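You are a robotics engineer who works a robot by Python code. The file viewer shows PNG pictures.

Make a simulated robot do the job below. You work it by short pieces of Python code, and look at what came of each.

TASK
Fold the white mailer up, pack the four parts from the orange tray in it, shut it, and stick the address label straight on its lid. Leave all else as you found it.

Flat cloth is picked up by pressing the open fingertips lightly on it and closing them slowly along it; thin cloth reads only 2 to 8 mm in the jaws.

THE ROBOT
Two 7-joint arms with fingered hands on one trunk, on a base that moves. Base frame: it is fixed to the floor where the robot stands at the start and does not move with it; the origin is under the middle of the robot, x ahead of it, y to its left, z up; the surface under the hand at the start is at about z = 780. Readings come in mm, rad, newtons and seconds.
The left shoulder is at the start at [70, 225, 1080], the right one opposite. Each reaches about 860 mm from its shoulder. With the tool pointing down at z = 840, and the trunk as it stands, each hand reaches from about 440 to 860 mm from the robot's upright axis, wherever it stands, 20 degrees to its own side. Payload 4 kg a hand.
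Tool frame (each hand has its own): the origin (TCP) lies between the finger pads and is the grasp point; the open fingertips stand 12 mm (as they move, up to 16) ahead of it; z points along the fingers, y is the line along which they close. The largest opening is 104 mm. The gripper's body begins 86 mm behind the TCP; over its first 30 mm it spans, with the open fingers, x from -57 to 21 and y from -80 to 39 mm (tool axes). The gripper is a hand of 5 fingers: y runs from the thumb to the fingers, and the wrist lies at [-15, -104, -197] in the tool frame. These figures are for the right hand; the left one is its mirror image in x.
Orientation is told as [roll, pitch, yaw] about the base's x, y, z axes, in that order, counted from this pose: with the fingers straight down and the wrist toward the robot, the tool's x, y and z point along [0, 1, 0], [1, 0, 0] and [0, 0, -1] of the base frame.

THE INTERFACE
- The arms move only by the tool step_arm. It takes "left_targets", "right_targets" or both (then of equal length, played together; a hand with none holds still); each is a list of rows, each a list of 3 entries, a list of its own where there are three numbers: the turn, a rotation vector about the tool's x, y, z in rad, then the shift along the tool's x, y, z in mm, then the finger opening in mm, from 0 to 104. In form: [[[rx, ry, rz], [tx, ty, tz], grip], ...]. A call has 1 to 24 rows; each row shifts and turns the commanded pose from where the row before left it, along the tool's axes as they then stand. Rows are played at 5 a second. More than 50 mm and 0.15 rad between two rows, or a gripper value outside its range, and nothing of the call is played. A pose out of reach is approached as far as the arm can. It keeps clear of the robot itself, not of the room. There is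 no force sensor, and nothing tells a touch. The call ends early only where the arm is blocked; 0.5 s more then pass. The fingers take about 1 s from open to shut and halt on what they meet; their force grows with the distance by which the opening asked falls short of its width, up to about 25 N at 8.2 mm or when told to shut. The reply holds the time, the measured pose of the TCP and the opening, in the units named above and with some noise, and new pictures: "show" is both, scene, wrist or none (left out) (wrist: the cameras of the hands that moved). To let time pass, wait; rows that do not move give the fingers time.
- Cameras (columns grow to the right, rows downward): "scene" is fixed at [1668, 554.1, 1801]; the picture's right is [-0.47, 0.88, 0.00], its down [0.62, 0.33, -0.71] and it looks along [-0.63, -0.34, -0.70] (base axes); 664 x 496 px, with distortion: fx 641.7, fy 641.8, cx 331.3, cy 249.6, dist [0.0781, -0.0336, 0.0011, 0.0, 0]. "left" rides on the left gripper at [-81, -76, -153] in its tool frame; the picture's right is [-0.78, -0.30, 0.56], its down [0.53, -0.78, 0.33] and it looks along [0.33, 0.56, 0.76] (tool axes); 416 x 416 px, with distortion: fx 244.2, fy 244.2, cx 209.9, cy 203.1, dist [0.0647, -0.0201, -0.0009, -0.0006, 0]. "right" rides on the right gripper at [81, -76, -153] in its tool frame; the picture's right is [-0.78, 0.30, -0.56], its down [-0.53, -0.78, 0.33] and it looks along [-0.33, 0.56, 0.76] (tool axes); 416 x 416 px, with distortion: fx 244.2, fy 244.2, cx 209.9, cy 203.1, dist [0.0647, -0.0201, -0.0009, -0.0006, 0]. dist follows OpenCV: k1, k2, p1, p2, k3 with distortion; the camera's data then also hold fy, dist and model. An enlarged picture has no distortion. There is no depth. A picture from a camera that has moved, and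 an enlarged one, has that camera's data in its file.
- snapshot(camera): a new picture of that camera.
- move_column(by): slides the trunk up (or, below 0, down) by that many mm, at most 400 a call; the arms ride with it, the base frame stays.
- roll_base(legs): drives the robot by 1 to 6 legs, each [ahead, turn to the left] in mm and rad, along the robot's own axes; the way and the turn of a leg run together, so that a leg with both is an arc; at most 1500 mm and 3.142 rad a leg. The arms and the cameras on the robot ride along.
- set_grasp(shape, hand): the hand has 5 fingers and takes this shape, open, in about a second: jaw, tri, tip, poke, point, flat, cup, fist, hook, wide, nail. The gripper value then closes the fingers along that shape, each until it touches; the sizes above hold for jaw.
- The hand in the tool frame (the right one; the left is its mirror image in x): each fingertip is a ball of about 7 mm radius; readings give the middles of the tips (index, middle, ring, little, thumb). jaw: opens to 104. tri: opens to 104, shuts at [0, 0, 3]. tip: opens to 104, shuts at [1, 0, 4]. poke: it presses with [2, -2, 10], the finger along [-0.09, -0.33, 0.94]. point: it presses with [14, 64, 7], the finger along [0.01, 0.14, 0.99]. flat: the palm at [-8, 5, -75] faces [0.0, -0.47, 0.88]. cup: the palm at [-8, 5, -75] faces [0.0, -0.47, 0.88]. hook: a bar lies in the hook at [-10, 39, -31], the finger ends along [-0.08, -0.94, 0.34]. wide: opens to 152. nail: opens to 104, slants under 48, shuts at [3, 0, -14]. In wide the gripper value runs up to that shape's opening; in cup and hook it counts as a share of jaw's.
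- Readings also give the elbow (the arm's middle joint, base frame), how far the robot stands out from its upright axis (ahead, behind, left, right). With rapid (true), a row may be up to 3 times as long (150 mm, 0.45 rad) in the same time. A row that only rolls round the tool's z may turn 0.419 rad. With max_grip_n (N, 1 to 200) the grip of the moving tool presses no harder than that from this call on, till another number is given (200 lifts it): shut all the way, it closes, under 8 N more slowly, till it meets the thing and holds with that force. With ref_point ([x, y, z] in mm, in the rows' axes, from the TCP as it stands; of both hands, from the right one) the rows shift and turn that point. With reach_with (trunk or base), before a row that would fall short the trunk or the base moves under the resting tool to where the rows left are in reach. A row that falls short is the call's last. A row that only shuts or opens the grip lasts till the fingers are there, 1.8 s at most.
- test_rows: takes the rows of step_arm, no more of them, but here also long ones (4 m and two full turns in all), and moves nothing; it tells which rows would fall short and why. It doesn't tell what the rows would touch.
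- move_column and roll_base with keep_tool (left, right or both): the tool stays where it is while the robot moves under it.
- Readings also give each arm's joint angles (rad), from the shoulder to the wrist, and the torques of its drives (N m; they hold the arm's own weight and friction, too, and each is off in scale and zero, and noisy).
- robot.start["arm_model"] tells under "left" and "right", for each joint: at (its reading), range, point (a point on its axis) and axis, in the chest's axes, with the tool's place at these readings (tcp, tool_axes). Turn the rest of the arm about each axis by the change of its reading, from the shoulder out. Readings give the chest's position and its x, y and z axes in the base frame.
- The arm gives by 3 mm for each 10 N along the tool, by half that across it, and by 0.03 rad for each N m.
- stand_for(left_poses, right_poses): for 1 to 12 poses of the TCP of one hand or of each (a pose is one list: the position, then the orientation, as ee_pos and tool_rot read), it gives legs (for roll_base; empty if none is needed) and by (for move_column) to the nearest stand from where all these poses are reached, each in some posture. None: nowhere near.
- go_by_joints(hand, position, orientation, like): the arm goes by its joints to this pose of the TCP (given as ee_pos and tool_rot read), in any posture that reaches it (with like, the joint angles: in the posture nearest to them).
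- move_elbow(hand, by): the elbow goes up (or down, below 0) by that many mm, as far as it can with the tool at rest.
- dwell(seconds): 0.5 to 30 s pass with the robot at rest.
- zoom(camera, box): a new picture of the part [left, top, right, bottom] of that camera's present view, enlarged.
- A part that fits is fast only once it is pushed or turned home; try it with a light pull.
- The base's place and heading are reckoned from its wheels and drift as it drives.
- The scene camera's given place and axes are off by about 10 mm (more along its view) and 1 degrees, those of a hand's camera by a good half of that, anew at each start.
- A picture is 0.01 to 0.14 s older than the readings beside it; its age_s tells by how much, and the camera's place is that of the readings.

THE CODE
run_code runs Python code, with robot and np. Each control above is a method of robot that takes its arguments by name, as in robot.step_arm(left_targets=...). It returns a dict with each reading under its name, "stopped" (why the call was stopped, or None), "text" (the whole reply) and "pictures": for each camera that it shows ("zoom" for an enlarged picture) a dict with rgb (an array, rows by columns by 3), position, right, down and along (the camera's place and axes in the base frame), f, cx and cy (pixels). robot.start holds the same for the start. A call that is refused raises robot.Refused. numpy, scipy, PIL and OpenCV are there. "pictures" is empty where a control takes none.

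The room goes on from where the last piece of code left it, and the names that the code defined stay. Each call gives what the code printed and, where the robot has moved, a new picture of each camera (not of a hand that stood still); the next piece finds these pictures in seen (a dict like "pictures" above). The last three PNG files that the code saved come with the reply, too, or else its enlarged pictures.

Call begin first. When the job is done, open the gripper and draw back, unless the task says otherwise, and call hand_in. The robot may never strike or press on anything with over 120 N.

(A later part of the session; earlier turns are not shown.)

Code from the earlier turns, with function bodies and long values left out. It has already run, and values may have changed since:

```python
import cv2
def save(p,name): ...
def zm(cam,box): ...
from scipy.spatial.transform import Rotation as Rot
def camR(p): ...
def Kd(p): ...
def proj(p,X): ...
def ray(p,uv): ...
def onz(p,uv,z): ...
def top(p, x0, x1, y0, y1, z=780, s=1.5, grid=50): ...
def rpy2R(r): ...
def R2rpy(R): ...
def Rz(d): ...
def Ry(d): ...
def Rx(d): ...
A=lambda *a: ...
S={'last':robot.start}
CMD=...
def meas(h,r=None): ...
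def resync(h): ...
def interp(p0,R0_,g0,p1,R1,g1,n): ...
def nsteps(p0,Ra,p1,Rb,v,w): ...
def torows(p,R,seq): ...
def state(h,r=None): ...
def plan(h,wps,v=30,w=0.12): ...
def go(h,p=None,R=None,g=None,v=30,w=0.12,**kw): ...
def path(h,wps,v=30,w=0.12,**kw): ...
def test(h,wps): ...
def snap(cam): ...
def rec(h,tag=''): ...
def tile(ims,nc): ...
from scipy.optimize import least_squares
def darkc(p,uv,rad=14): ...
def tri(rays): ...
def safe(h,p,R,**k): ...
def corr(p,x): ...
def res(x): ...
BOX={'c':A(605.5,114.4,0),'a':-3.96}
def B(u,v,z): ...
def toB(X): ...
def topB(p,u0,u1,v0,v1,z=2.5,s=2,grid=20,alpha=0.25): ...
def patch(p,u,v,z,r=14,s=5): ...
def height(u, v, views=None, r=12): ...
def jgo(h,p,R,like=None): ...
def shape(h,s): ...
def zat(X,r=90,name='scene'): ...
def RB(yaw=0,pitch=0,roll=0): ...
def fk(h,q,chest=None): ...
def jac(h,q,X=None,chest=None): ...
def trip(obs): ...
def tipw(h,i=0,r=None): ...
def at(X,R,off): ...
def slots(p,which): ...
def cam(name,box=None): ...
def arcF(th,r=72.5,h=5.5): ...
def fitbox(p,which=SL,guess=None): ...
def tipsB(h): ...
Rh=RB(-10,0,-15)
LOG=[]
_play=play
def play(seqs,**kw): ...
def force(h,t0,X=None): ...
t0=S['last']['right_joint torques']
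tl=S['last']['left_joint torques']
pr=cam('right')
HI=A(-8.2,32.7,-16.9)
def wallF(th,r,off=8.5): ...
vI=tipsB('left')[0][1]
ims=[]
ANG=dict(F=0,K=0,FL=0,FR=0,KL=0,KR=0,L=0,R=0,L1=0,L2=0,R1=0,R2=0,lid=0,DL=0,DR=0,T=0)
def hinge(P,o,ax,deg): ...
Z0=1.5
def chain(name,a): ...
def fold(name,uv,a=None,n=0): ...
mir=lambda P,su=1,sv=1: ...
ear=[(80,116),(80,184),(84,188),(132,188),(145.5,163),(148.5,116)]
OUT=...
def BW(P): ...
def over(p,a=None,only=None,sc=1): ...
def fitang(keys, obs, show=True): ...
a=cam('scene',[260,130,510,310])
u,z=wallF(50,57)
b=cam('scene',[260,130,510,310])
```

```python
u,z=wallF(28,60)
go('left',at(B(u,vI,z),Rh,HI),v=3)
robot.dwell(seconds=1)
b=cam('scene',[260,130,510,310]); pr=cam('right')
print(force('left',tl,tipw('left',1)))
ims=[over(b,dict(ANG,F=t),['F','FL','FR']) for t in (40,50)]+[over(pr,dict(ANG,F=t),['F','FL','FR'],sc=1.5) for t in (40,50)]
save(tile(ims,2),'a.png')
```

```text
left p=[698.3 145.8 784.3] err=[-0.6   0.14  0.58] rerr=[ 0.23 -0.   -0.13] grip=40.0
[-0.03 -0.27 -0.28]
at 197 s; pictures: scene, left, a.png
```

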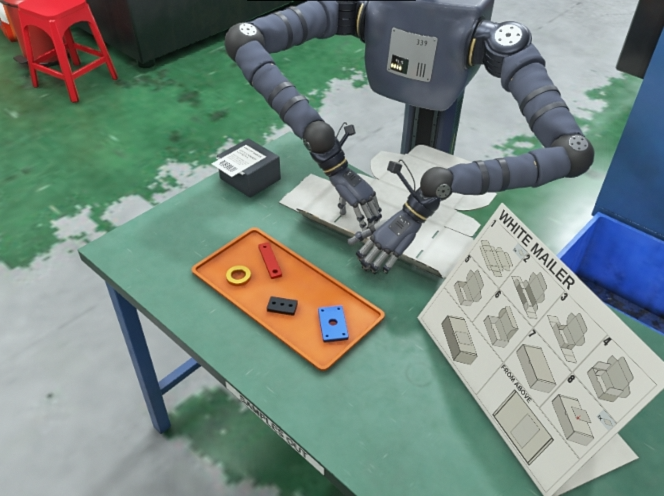

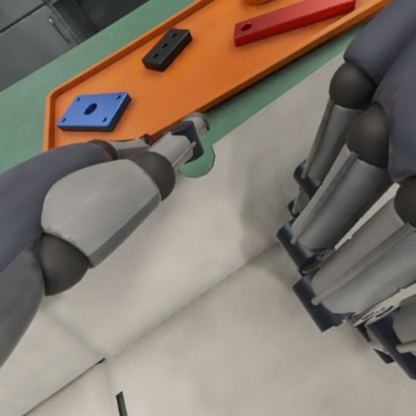

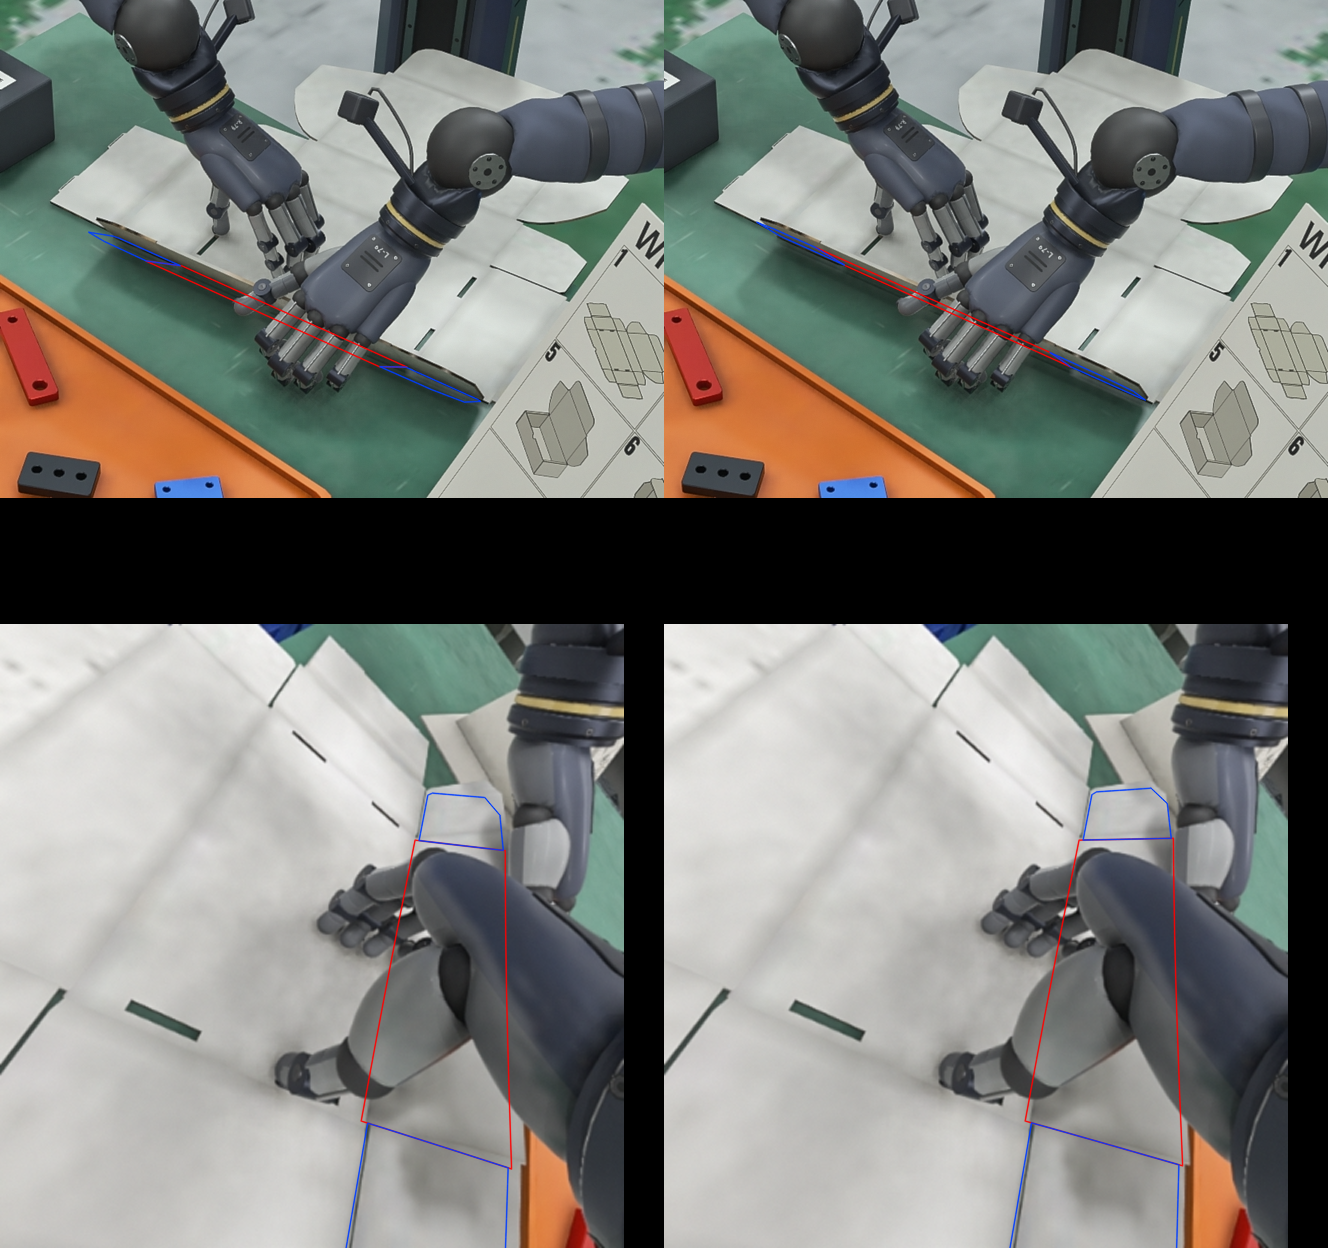

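```python
path('right',[(B(12,-66,25),),(B(-42,-64,25),)],v=10)
t0=S['last']['right_joint torques']
go('right',B(-42,-64,6),v=5)
vI=36
HM=A(10.8,36.8,-10.1)
def arcpath(ths,rr=56):
    out=[]
    for th in ths:
        t=np.radians(th); n=A(np.sin(t),0,-np.cos(t))
        # keep the nearest of the four fingertips on the wall's outer face
        tips=np.array(S['last']['left_fingertips'])[:4]-HI; d=(Rz(-BOX['a'])@Rh@tips.T).T@n
        u,z=wallF(th,rr,8.5-min(d.min(),0) if th>80 else 8.5); out.append((at(B(u,vI,z),Rh,HI),))
    return out
path('left',arcpath([45,60,75,90]),v=6)
tl2=S['last']['left_joint torques']
ims=[]
for th in (100,110,122):
    path('left',arcpath([th],58),v=4,quiet=True); print(th,tipsB('left')[:2].ravel(),force('left',tl,tipw('left',1)),force('right',t0))
    ims.append(over(cam('scene',[260,130,510,310]),dict(ANG,F=th),['F','FL','FR','R','R2']))
robot.dwell(seconds=1)
path('left',arcpath([110,95,80,65],58),v=5)
robot.dwell(seconds=1)
b=cam('scene',[260,130,510,310]); ims.append(over(b,dict(ANG,F=85),['F','FL','FR','R','R2']))
save(tile(ims,2),'a.png')
```

```text
right p=[543.7  58.6 805.8] err=[-3.2  -0.63  0.8 ] rerr=[ 0.18  0.04 -0.09] grip=68.6
right p=[546.9  60.4 793.3] err=[-0.    1.17  7.3 ] rerr=[ 0.87 -0.49 -0.03] grip=67.9
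left p=[654.  159.1 818.5] err=[ 1.76 -0.94 -0.55] rerr=[ 0.24  0.05 -0.07] grip=39.8
100 [77.11 35.46 60.3  83.34 51.78 49.04] [ 2.35 -0.35  0.71] [-1.01 -3.71 14.48]
110 [67.62 37.17 59.79 74.33 52.48 49.07] [ 2.53 -1.1   1.8 ] [-0.93 -3.22 14.19]
122 [56.09 36.28 57.79 62.75 51.63 47.08] [2.73 0.35 3.21] [-0.45 -3.07 13.72]
left p=[674.1 158.2 812.5] err=[-1.03  0.14  0.47] rerr=[ 0.15 -0.04 -0.13] grip=39.8
at 211 s; pictures: scene, right, left, a.png
```

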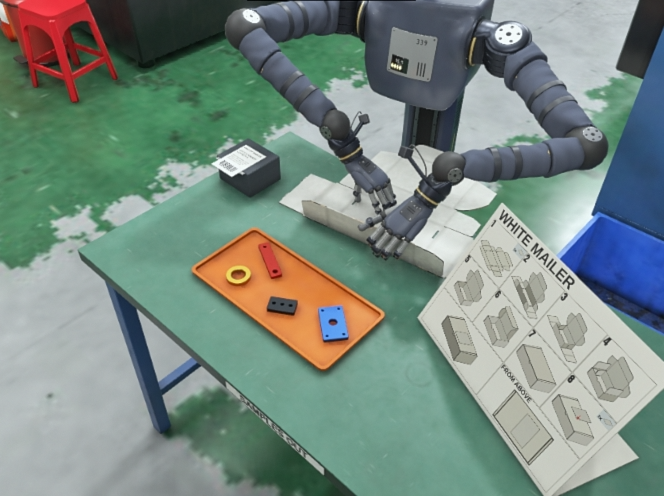

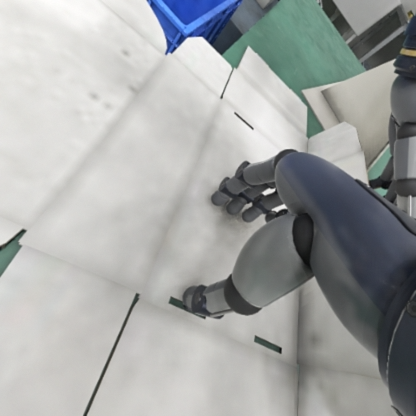

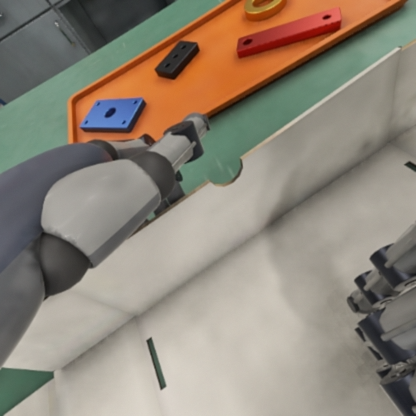

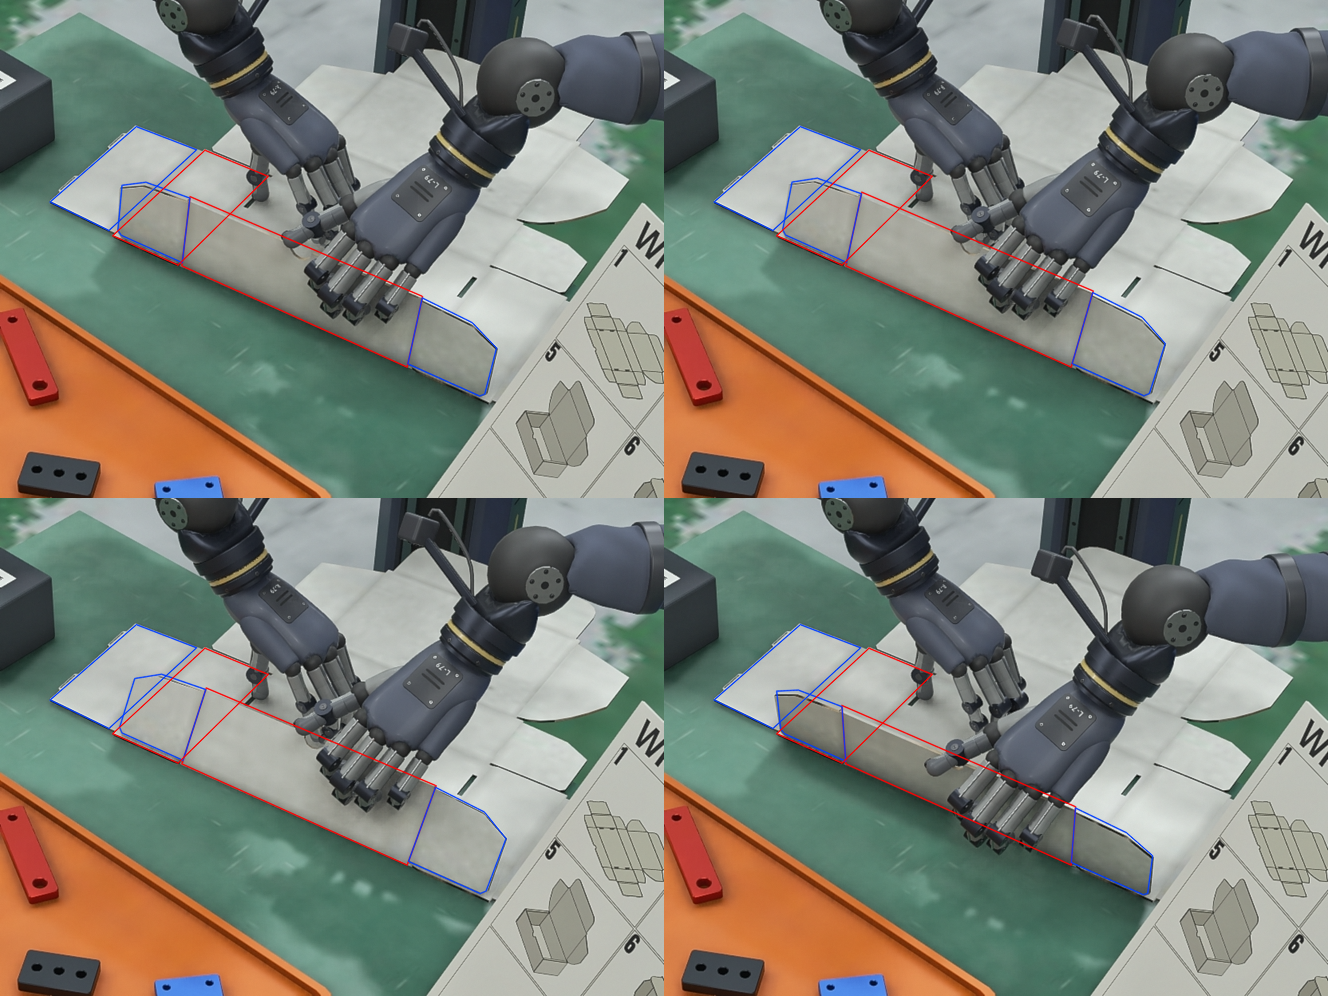

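```python
path('left',arcpath([80,95,110,120],58),v=6,quiet=True)
path('left',arcpath([126,131],58),v=3)
print(tipsB('left'))
a=over(cam('scene',[260,130,510,310]),dict(ANG,F=131),['F','FL','FR','R','R2'])
robot.dwell(seconds=2)
path('left',arcpath([120,110,95,80,70],58),v=5)
robot.dwell(seconds=1)
b=zat(B(76,-150,35),60); c=cam('right')
save(tile([a,over(b,dict(ANG,F=90),['F','FL','FR','R','R2']),over(c,dict(ANG,F=90),['F','FL','FR'],sc=1.2),b],2),'a.png')
```

```text
left p=[615.7 162.8 816.8] err=[ 2.34 -0.6   2.79] rerr=[ 0.38 -0.29 -0.24] grip=39.7
[[47.8  35.58 55.  ]
 [56.18 50.94 43.97]
 [56.06 69.41 44.11]
 [48.79 92.16 54.03]
 [57.42 -0.71 90.28]]
left p=[670.4 159.3 815.7] err=[-0.36  0.86  1.05] rerr=[ 0.19  0.07 -0.13] grip=39.8
at 222 s; pictures: scene, right, left, a.png
```

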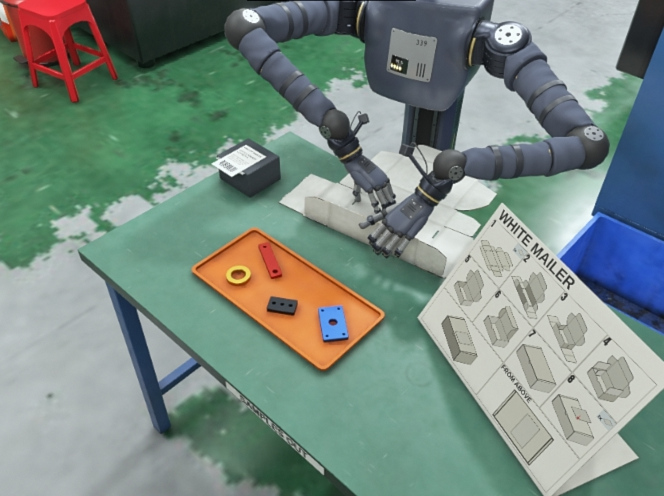

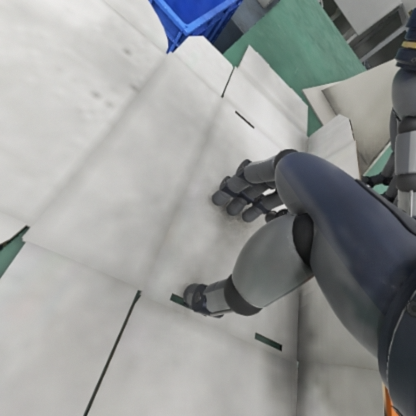

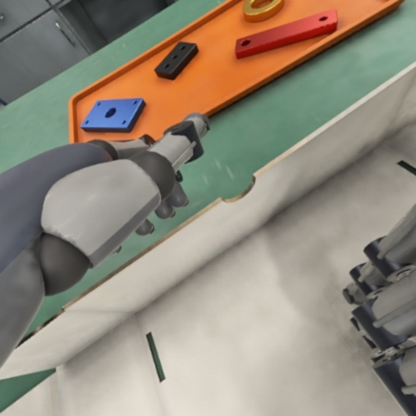

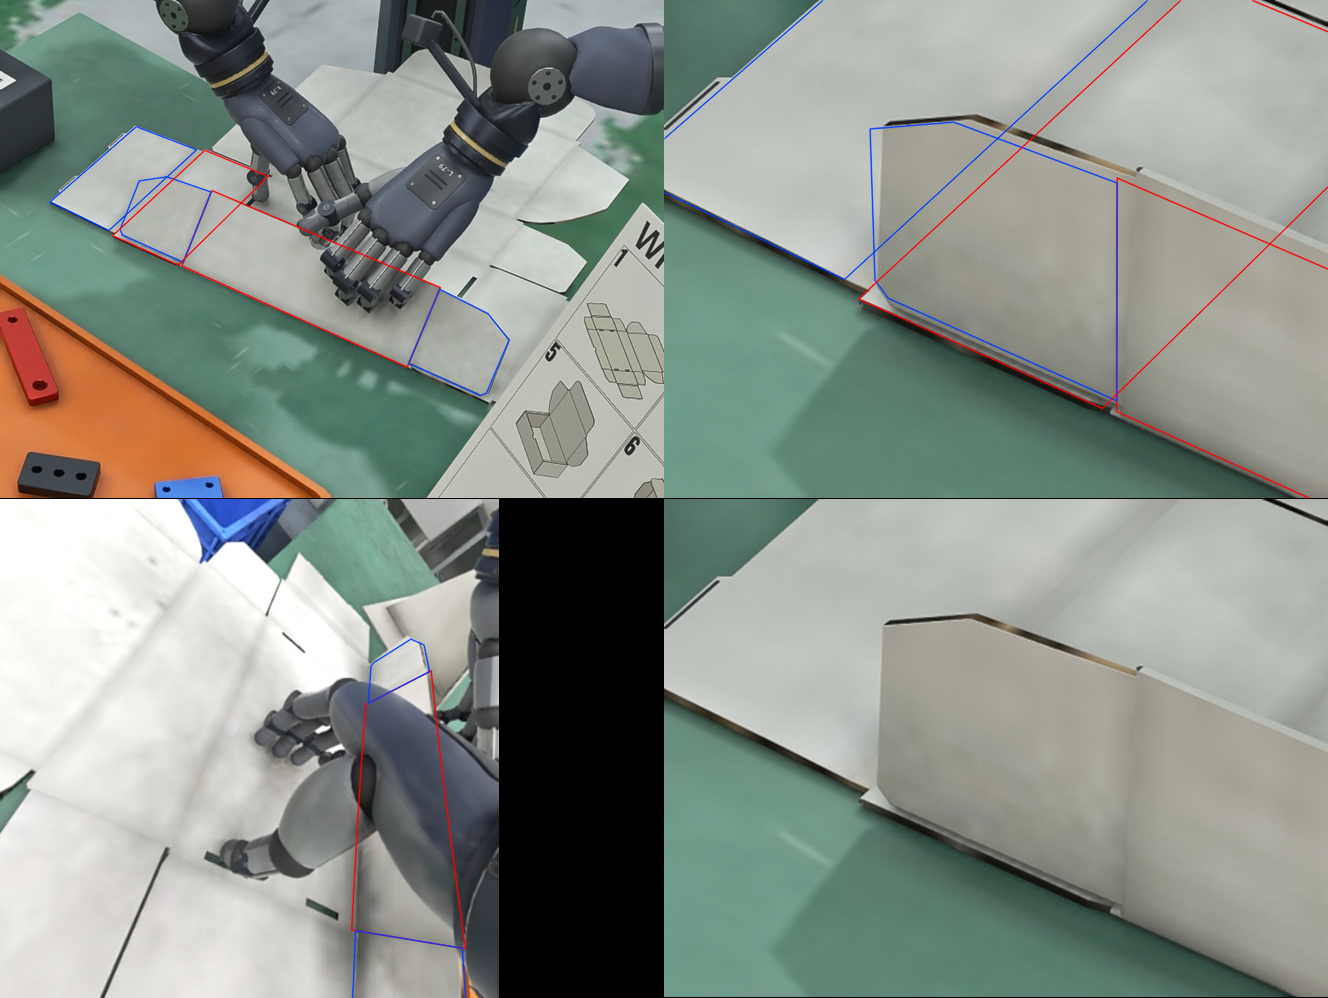

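```python
ANG['F']=95
SB=[260,100,510,310]
path('left',[(CMD['left']['p']+A(15,0,10),),(CMD['left']['p']+A(15,10,95),)],v=15)
shape('left','jaw')
TH=A(0,-59,2)
Re=RB(-35)
def earpt(name,th,r=50,z=32,off=10):
    su=1 if name[0]=='F' else -1; sv=1 if name[1]=='L' else -1; t=np.radians(th)
    return (su*(76.5-r*np.sin(t)+off*np.cos(t)), sv*(116+r*np.cos(t)+off*np.sin(t)), z)
path('left',[(at(B(98,166,110),Re,TH),Re),(at(B(98,166,32),Re,TH),)],v=20)
tl=S['last']['left_joint torques']; print(S['last']['left_elbow'])
ims=[]
for ths in ([0,10,20,30],[40,50,60],[70,80,90]):
    r=path('left',[(at(B(*earpt('FL',t)),Re,TH),) for t in ths],v=5,quiet=True)
    print(ths[-1],tipsB('left')[4],force('left',tl,tipw('left',4)))
    ims.append(over(zat(B(50,120,40),110),dict(ANG,FL=ths[-1]),['F','FL','base']))
ims.append(cam('right'))
save(tile(ims,2),'a.png')
```

```text
left p=[683.9 169.3 909.5] err=[-1.86  0.86 -0.15] rerr=[ 0.25 -0.13 -0.07] grip=39.8
jaw 99.0 [[-5.9, 59.4, 3.2], [10.4, 57.7, 4.1], [26.7, 56.7, 0.3], [43.9, 54.2, -17.7], [-7.4, -55.4, 2.9]]
left p=[751.7 238.  815.2] err=[ 0.26 -0.42  1.2 ] rerr=[ 0.01 -0.16  0.07] grip=97.1
[404.9, 458.5, 1008.8]
30 [ 65.4  166.2   31.93] [ 2.59 -0.07  1.69]
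60 [ 36.73 154.75  33.5 ] [0.96 2.55 4.01]
90 [ 25.11 126.3   33.6 ] [-0.35  1.6   4.33]
at 236 s; pictures: scene, left, a.png
```

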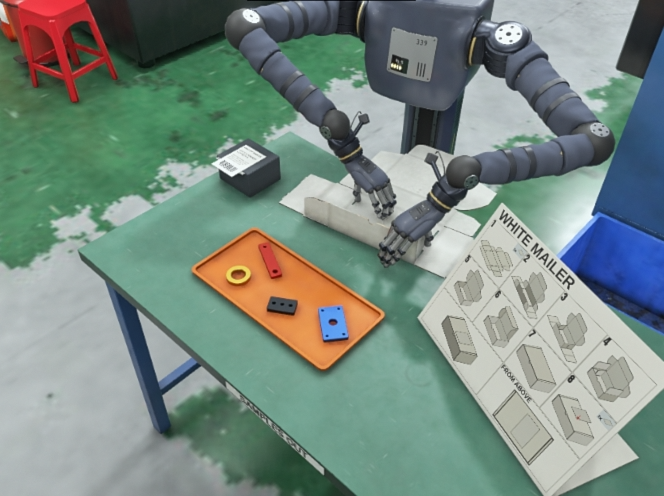

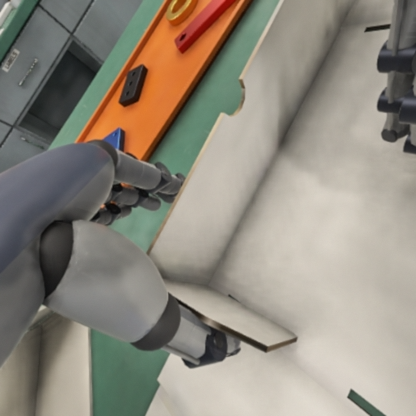

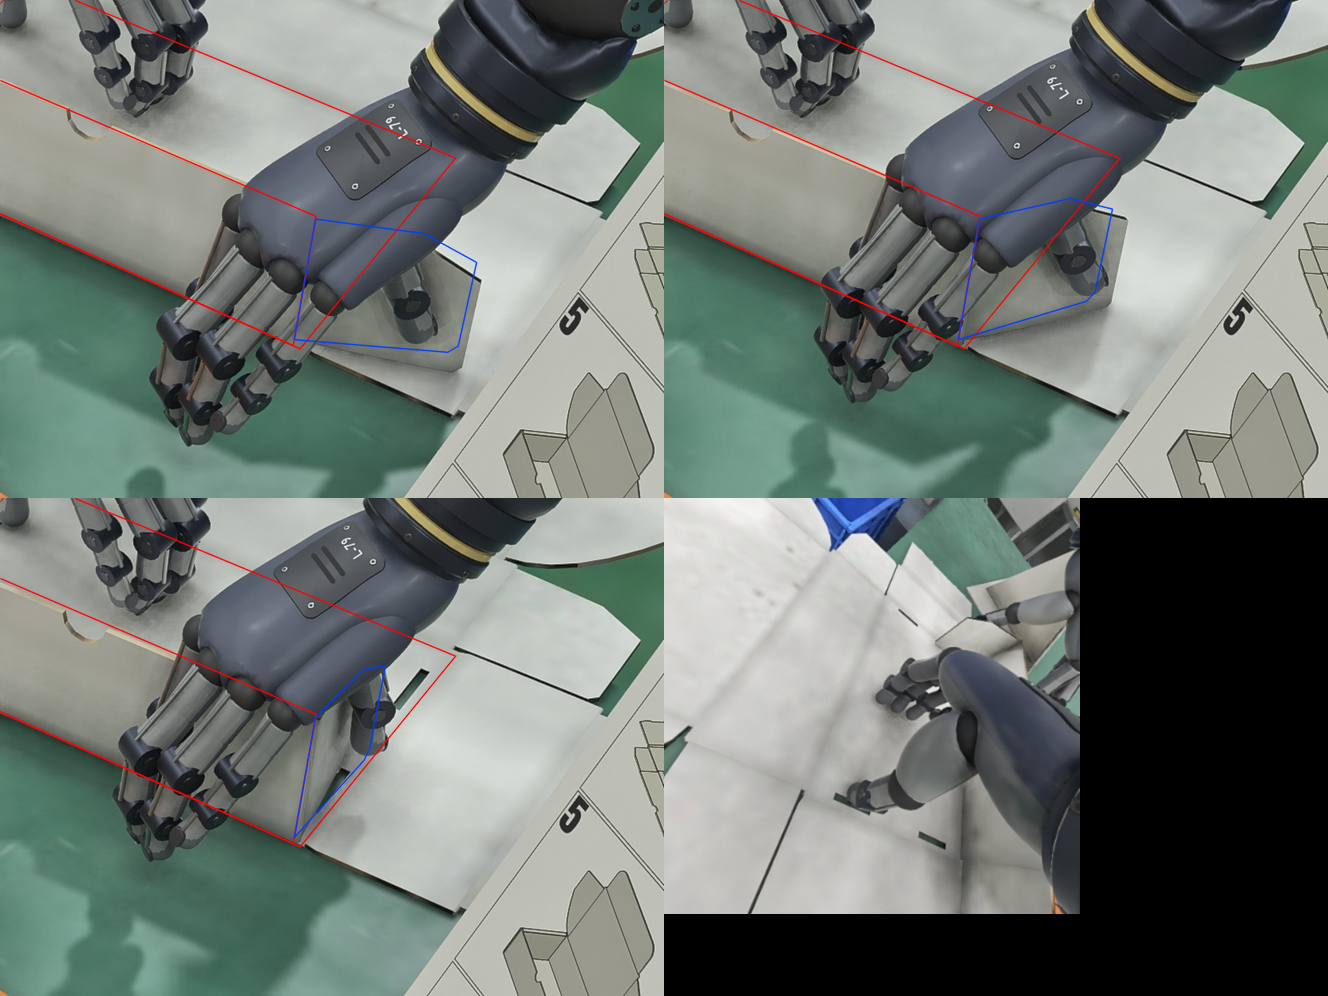

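```python
ims=[]
r=path('left',[(at(B(*earpt('FL',t,z=z)),Re,TH),) for t,z in ((92,38),(100,42),(110,42),(120,42))],v=4,quiet=True)
print(tipsB('left')[4],force('left',tl,tipw('left',4)),r['left_fingertips'][4])
a=cam('left'); b=cam('right')
for t in (120,130): ims+=[over(a,dict(ANG,F=92,FL=t),['F','FL'],sc=1.5)]
ims+=[over(cam('right',[220,70,340,190]),dict(ANG,F=92,FL=130),['F','FL'],sc=1.5),over(zat(B(50,120,40),110),dict(ANG,F=92,FL=130),['F','FL'])]
save(tile(ims,2),'a.png')
```

```text
[29.57 96.95 43.67] [-1.47  1.51  3.13] [-1.5, -56.5, 0.6]
at 243 s; pictures: scene, left, a.png
```

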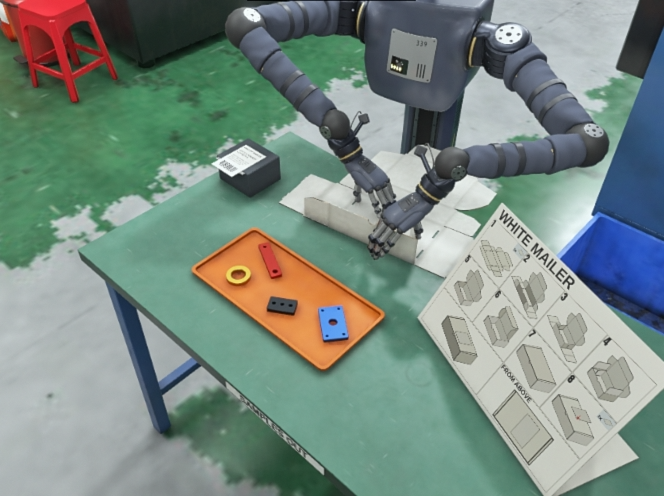

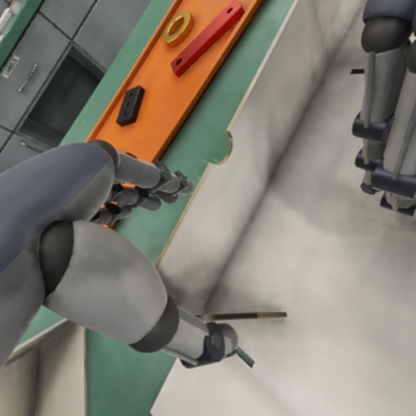

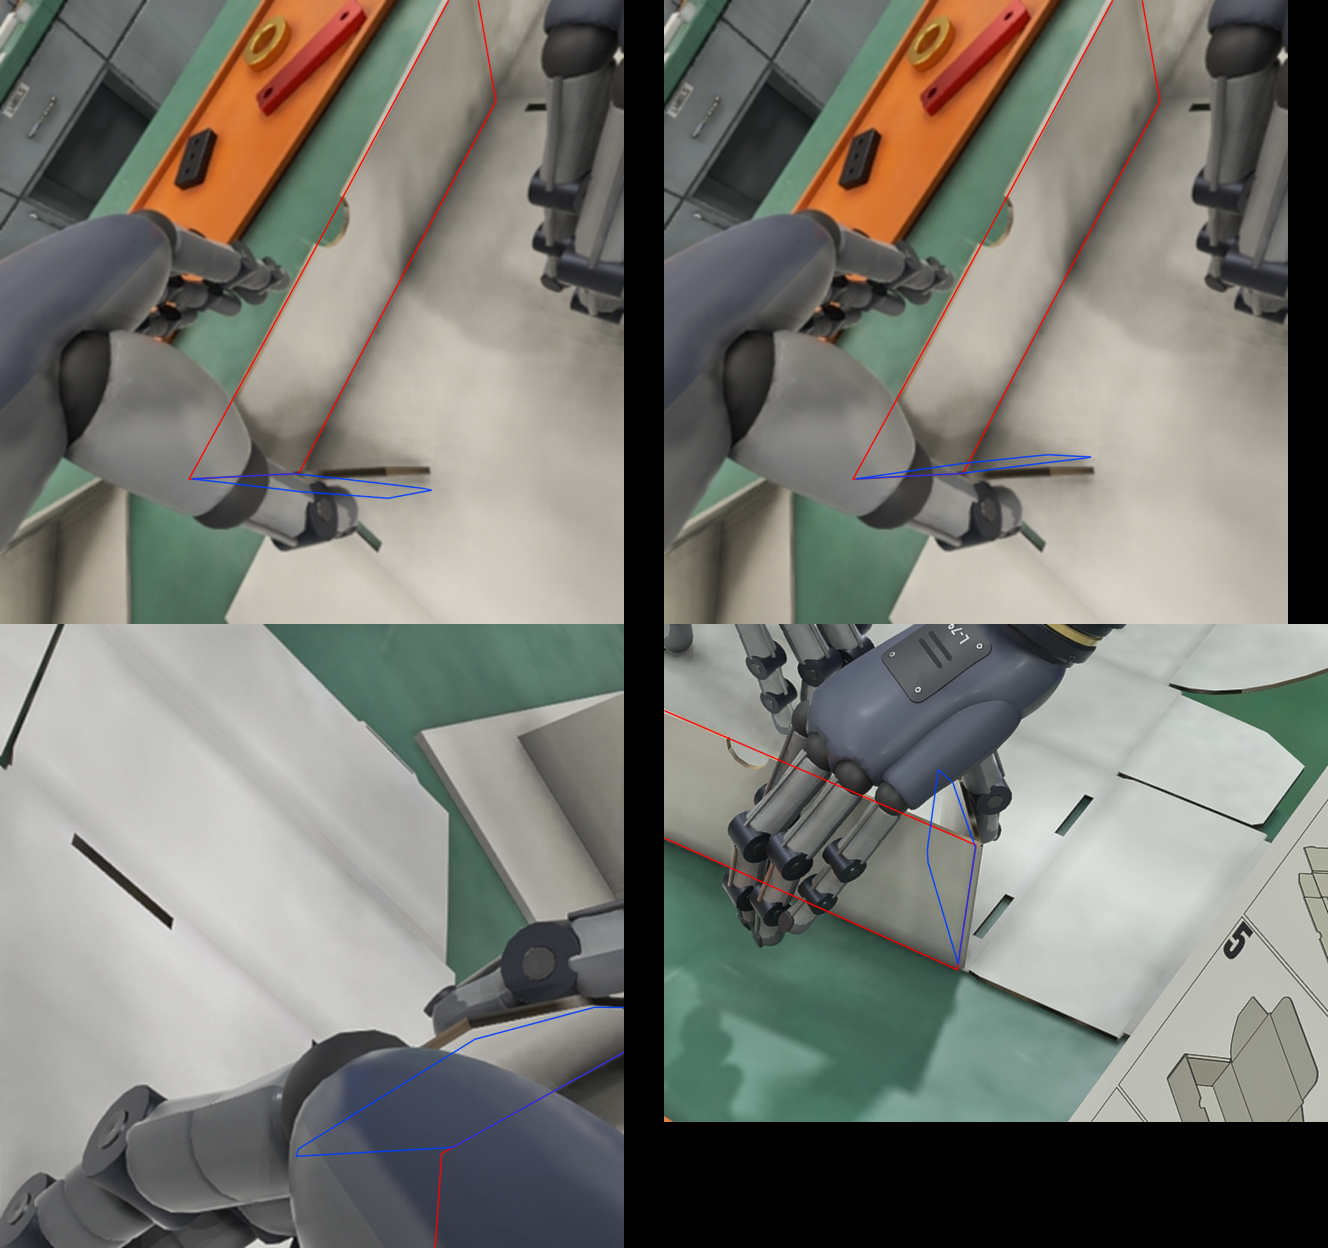

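```python
path('left',[(at(B(*earpt('FL',124,z=42)),Re,TH),)],v=3,quiet=True)
robot.dwell(seconds=1.5)
path('left',[(at(B(*earpt('FL',t,z=44)),Re,TH),) for t in (110,95,80,65)],v=6)
robot.dwell(seconds=1)
a=cam('left')
save(tile([over(a,dict(ANG,F=93,FL=90),['F','FL'],sc=1.5),over(zat(B(50,120,40),110),dict(ANG,F=93,FL=90),['F','FL'])],2),'a.png')
```

```text
left p=[686.8 223.2 827.3] err=[-0.58 -0.89  1.3 ] rerr=[-0.07 -0.17  0.01] grip=102.9
at 252 s; pictures: scene, left, a.png
```

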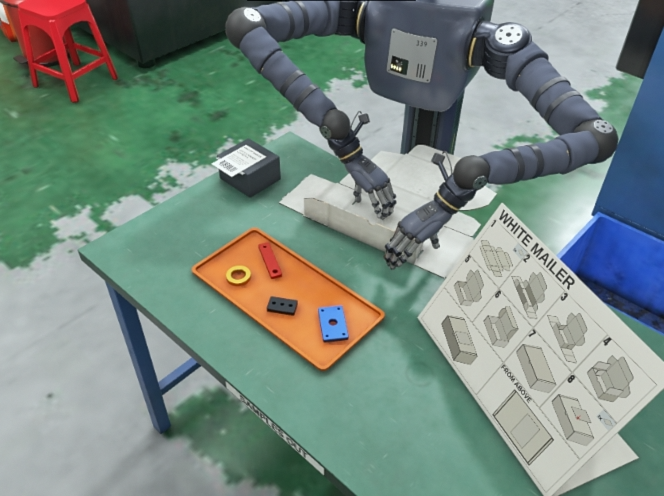

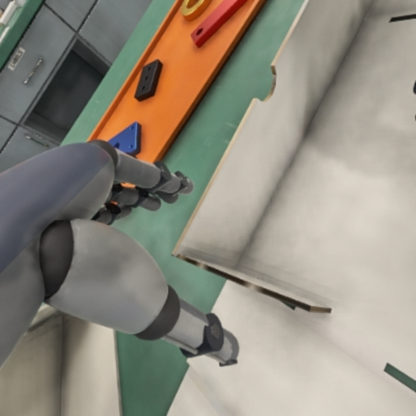

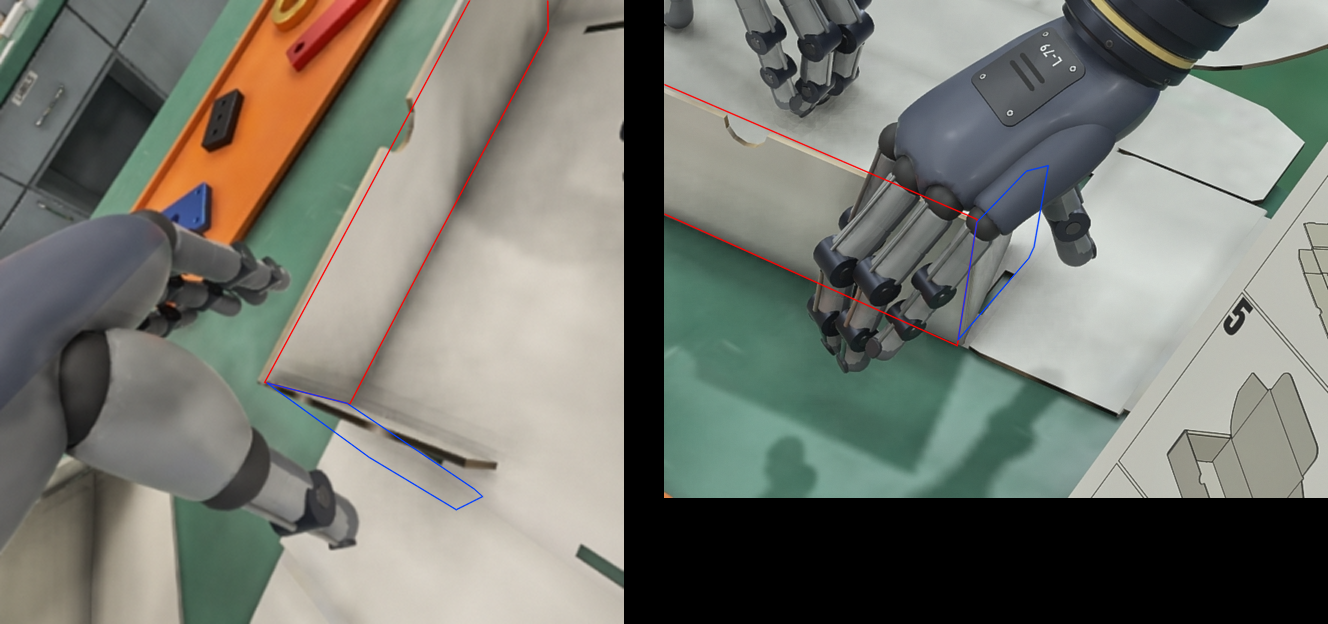

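```python
path('left',[(at(B(*earpt('FL',65,z=95)),Re,TH),),(at(B(*earpt('FL',108,z=95,off=-14)),Re,TH),),(at(B(*earpt('FL',108,z=45,off=-14)),Re,TH),)],v=15)
path('left',[(at(B(*earpt('FL',t,z=45,off=-10)),Re,TH),) for t in (100,90,80,70)],v=5)
a=cam('left')
robot.dwell(seconds=1)
path('left',[(at(B(*earpt('FL',t,z=45,off=-10)),Re,TH),) for t in (85,100,115)],v=5)
robot.dwell(seconds=1)
b=cam('left')
save(tile([over(a,dict(ANG,F=91,FL=70),['F','FL'],sc=1.5),over(b,dict(ANG,F=91,FL=90),['F','FL'],sc=1.5)],2),'a.png')
```

```text
left p=[679.9 166.7 827.3] err=[-0.27  1.17  0.3 ] rerr=[-0.15 -0.1   0.01] grip=102.9
left p=[676.8 202.2 828.2] err=[ 0.64 -0.28  1.2 ] rerr=[-0.15 -0.1   0.01] grip=102.9
left p=[681.5 163.5 827.8] err=[-0.67 -0.42  0.8 ] rerr=[-0.07 -0.17  0.01] grip=102.9
at 261 s; pictures: scene, left, a.png
```

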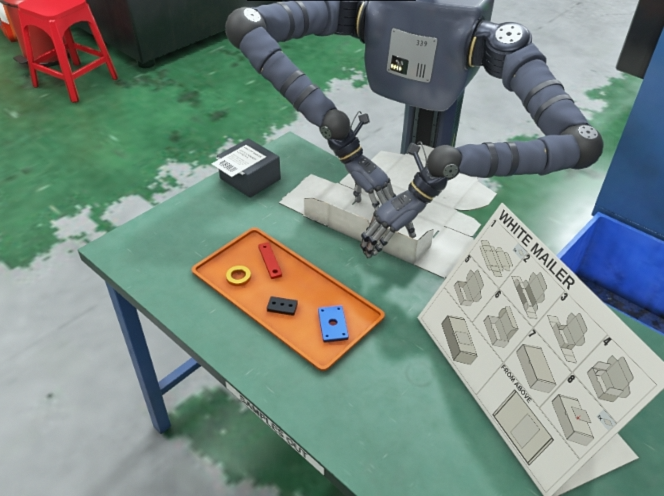

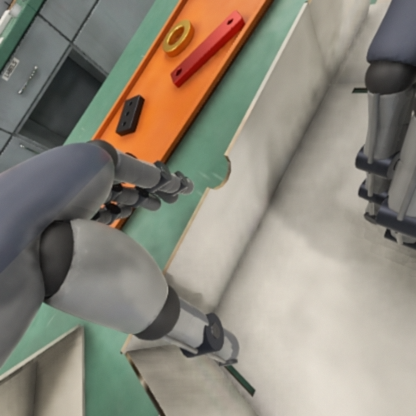

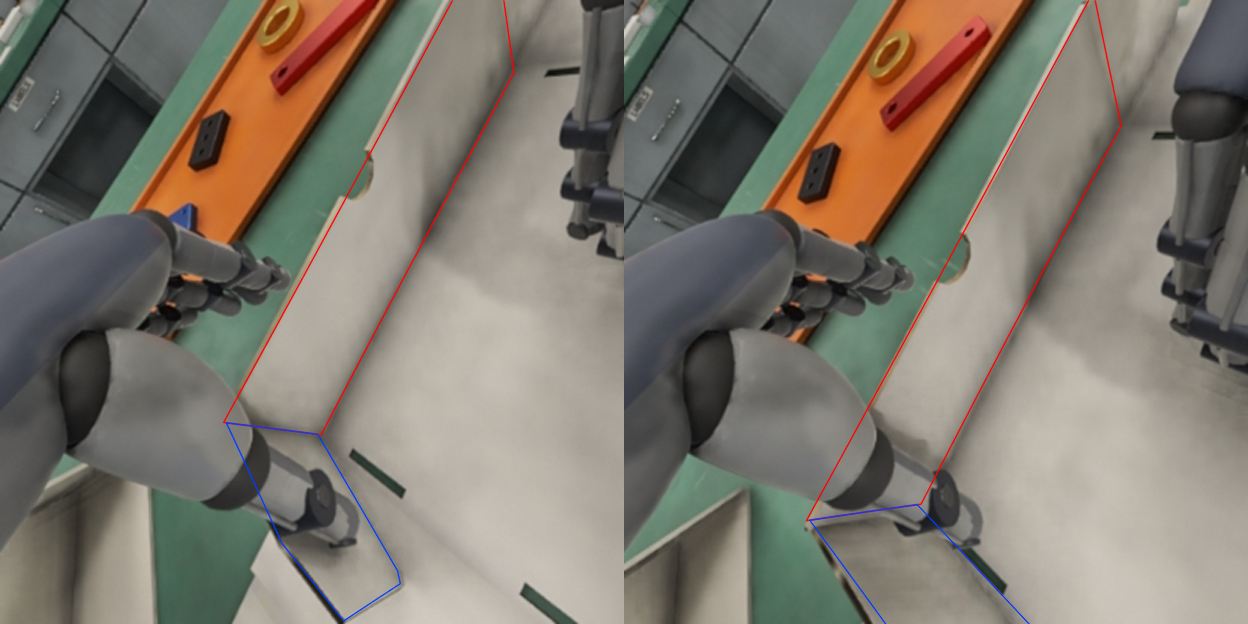

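```python
ANG.update(F=91,FL=87)
def elb(): 
    r=S['last']; print('elbows',r['left_elbow'],r['right_elbow'],'\n qL',r['left_joint angles'],'qR',r['right_joint angles'])
go('left',CMD['left']['p']+A(0,0,70),v=15)
path('right',[(B(-42,-64,30),),(B(-30,-110,130),None,104)],v=15)
path('left',[(B(-20,55,110),RB(-45),70),(B(-25,55,30),)],v=20)
tl=S['last']['left_joint torques']
go('left',B(-25,55,6),v=5); print(force('left',tl)); elb()
Re=RB(35)
path('right',[(at(B(98,-166,115),Re,TH),Re),(at(B(98,-166,40),Re,TH),)],v=20)
print(tipsB('right')); elb()
save(over(cam('scene',SB)),'a.png')
```

```text
left p=[683.  163.4 897.7] err=[ 0.83 -0.52  0.7 ] rerr=[-0.07 -0.17  0.01] grip=102.9
right p=[555.1  11.9 911.7] err=[ 0.21 -0.47  1.7 ] rerr=[ 0.33 -0.15 -0.15] grip=95.1
left p=[573.7 175.1 809.8] err=[-0.4  -1.22 -0.2 ] rerr=[-0.06  0.25 -0.02] grip=70.0
left p=[576.3 175.1 794.9] err=[ 2.2  -1.22  8.9 ] rerr=[-0.18 -0.15  0.1 ] grip=69.6
[-0.36  1.69 14.11]
elbows [332.3, 512.5, 1009.3] [456.8, -378.1, 1173.3] 
 qL [1.094, 1.107, -1.318, 2.108, 1.216, -0.883, 0.141] qR [1.92, 0.548, -1.901, 1.923, 1.969, -0.707, -0.262]
right p=[727.9 -23.1 824.5] err=[-0.75  1.81  2.5 ] rerr=[-0.08  0.02  0.31] grip=95.0
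[[ 189.21  -91.56   41.64]
 [ 199.96 -105.51   40.95]
 [ 210.15 -117.65   43.27]
 [ 216.67 -132.01   63.29]
 [  97.64 -164.51   43.26]]
elbows [333.6, 512.6, 1009.5] [491.3, -319.7, 1162.0] 
 qL [1.1, 1.108, -1.314, 2.112, 1.222, -0.887, 0.143] qR [1.869, 0.337, -2.185, 1.548, 1.34, -0.583, 0.904]
at 275 s; pictures: scene, right, left, a.png
```

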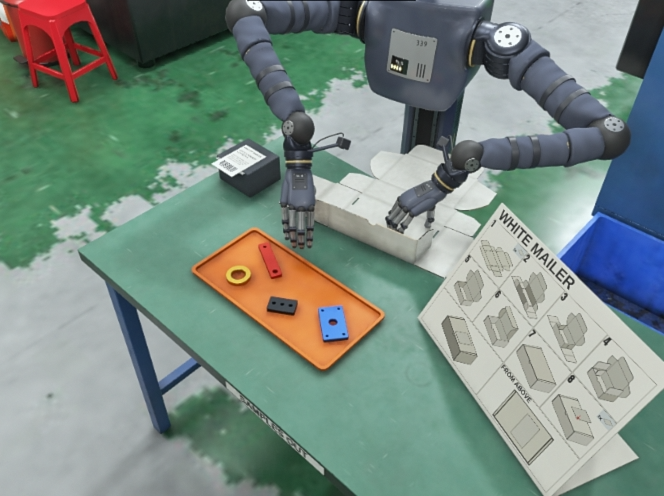

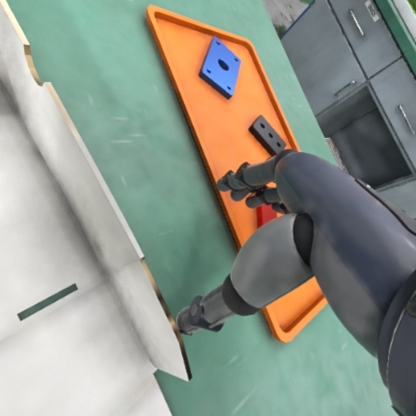

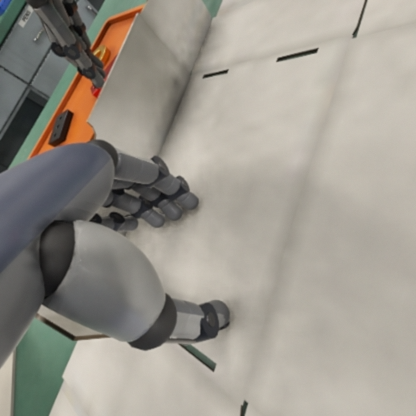

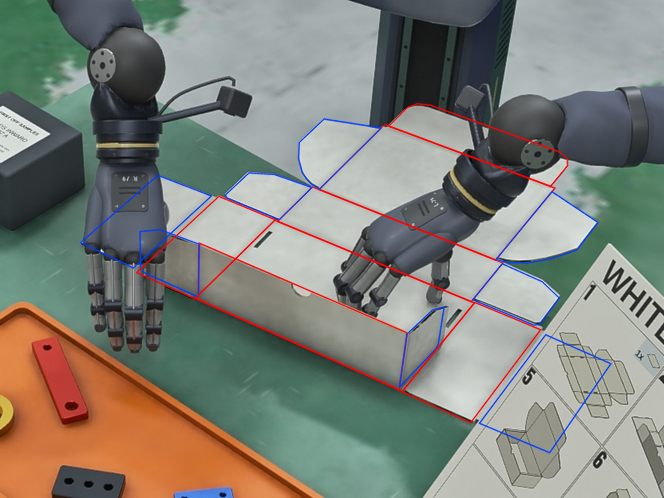

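```python
tr=S['last']['right_joint torques']; ims=[]
for ths in ([0,10,20,30,40,50,60],[70,80,90,100,110,118]):
    r=path('right',[(at(B(*earpt('FR',t,z=40)),Re,TH),) for t in ths],v=5,quiet=True)
    print(ths[-1],tipsB('right')[4],force('right',tr,tipw('right',4)))
    if r['stopped']: break
ims.append(over(cam('right'),dict(ANG,FR=124),['F','FR'],sc=1.5))
robot.dwell(seconds=1)
path('right',[(at(B(*earpt('FR',t,z=42)),Re,TH),) for t in (105,90,75,62)],v=6)
robot.dwell(seconds=1)
ims.append(over(cam('right'),dict(ANG,FR=90),['F','FR','base'],sc=1.5))
save(tile(ims,2),'a.png')
```

```text
60 [  42.62 -144.72   40.8 ] [ 1.71  0.36 -0.01]
118 [ 29.64 -99.93  43.69] [-1.37 -0.88  2.38]
right p=[670.6  -2.7 824. ] err=[ 1.15 -0.67  0.  ] rerr=[ 0.01 -0.13  0.2 ] grip=99.9
at 289 s; pictures: scene, right, a.png
```

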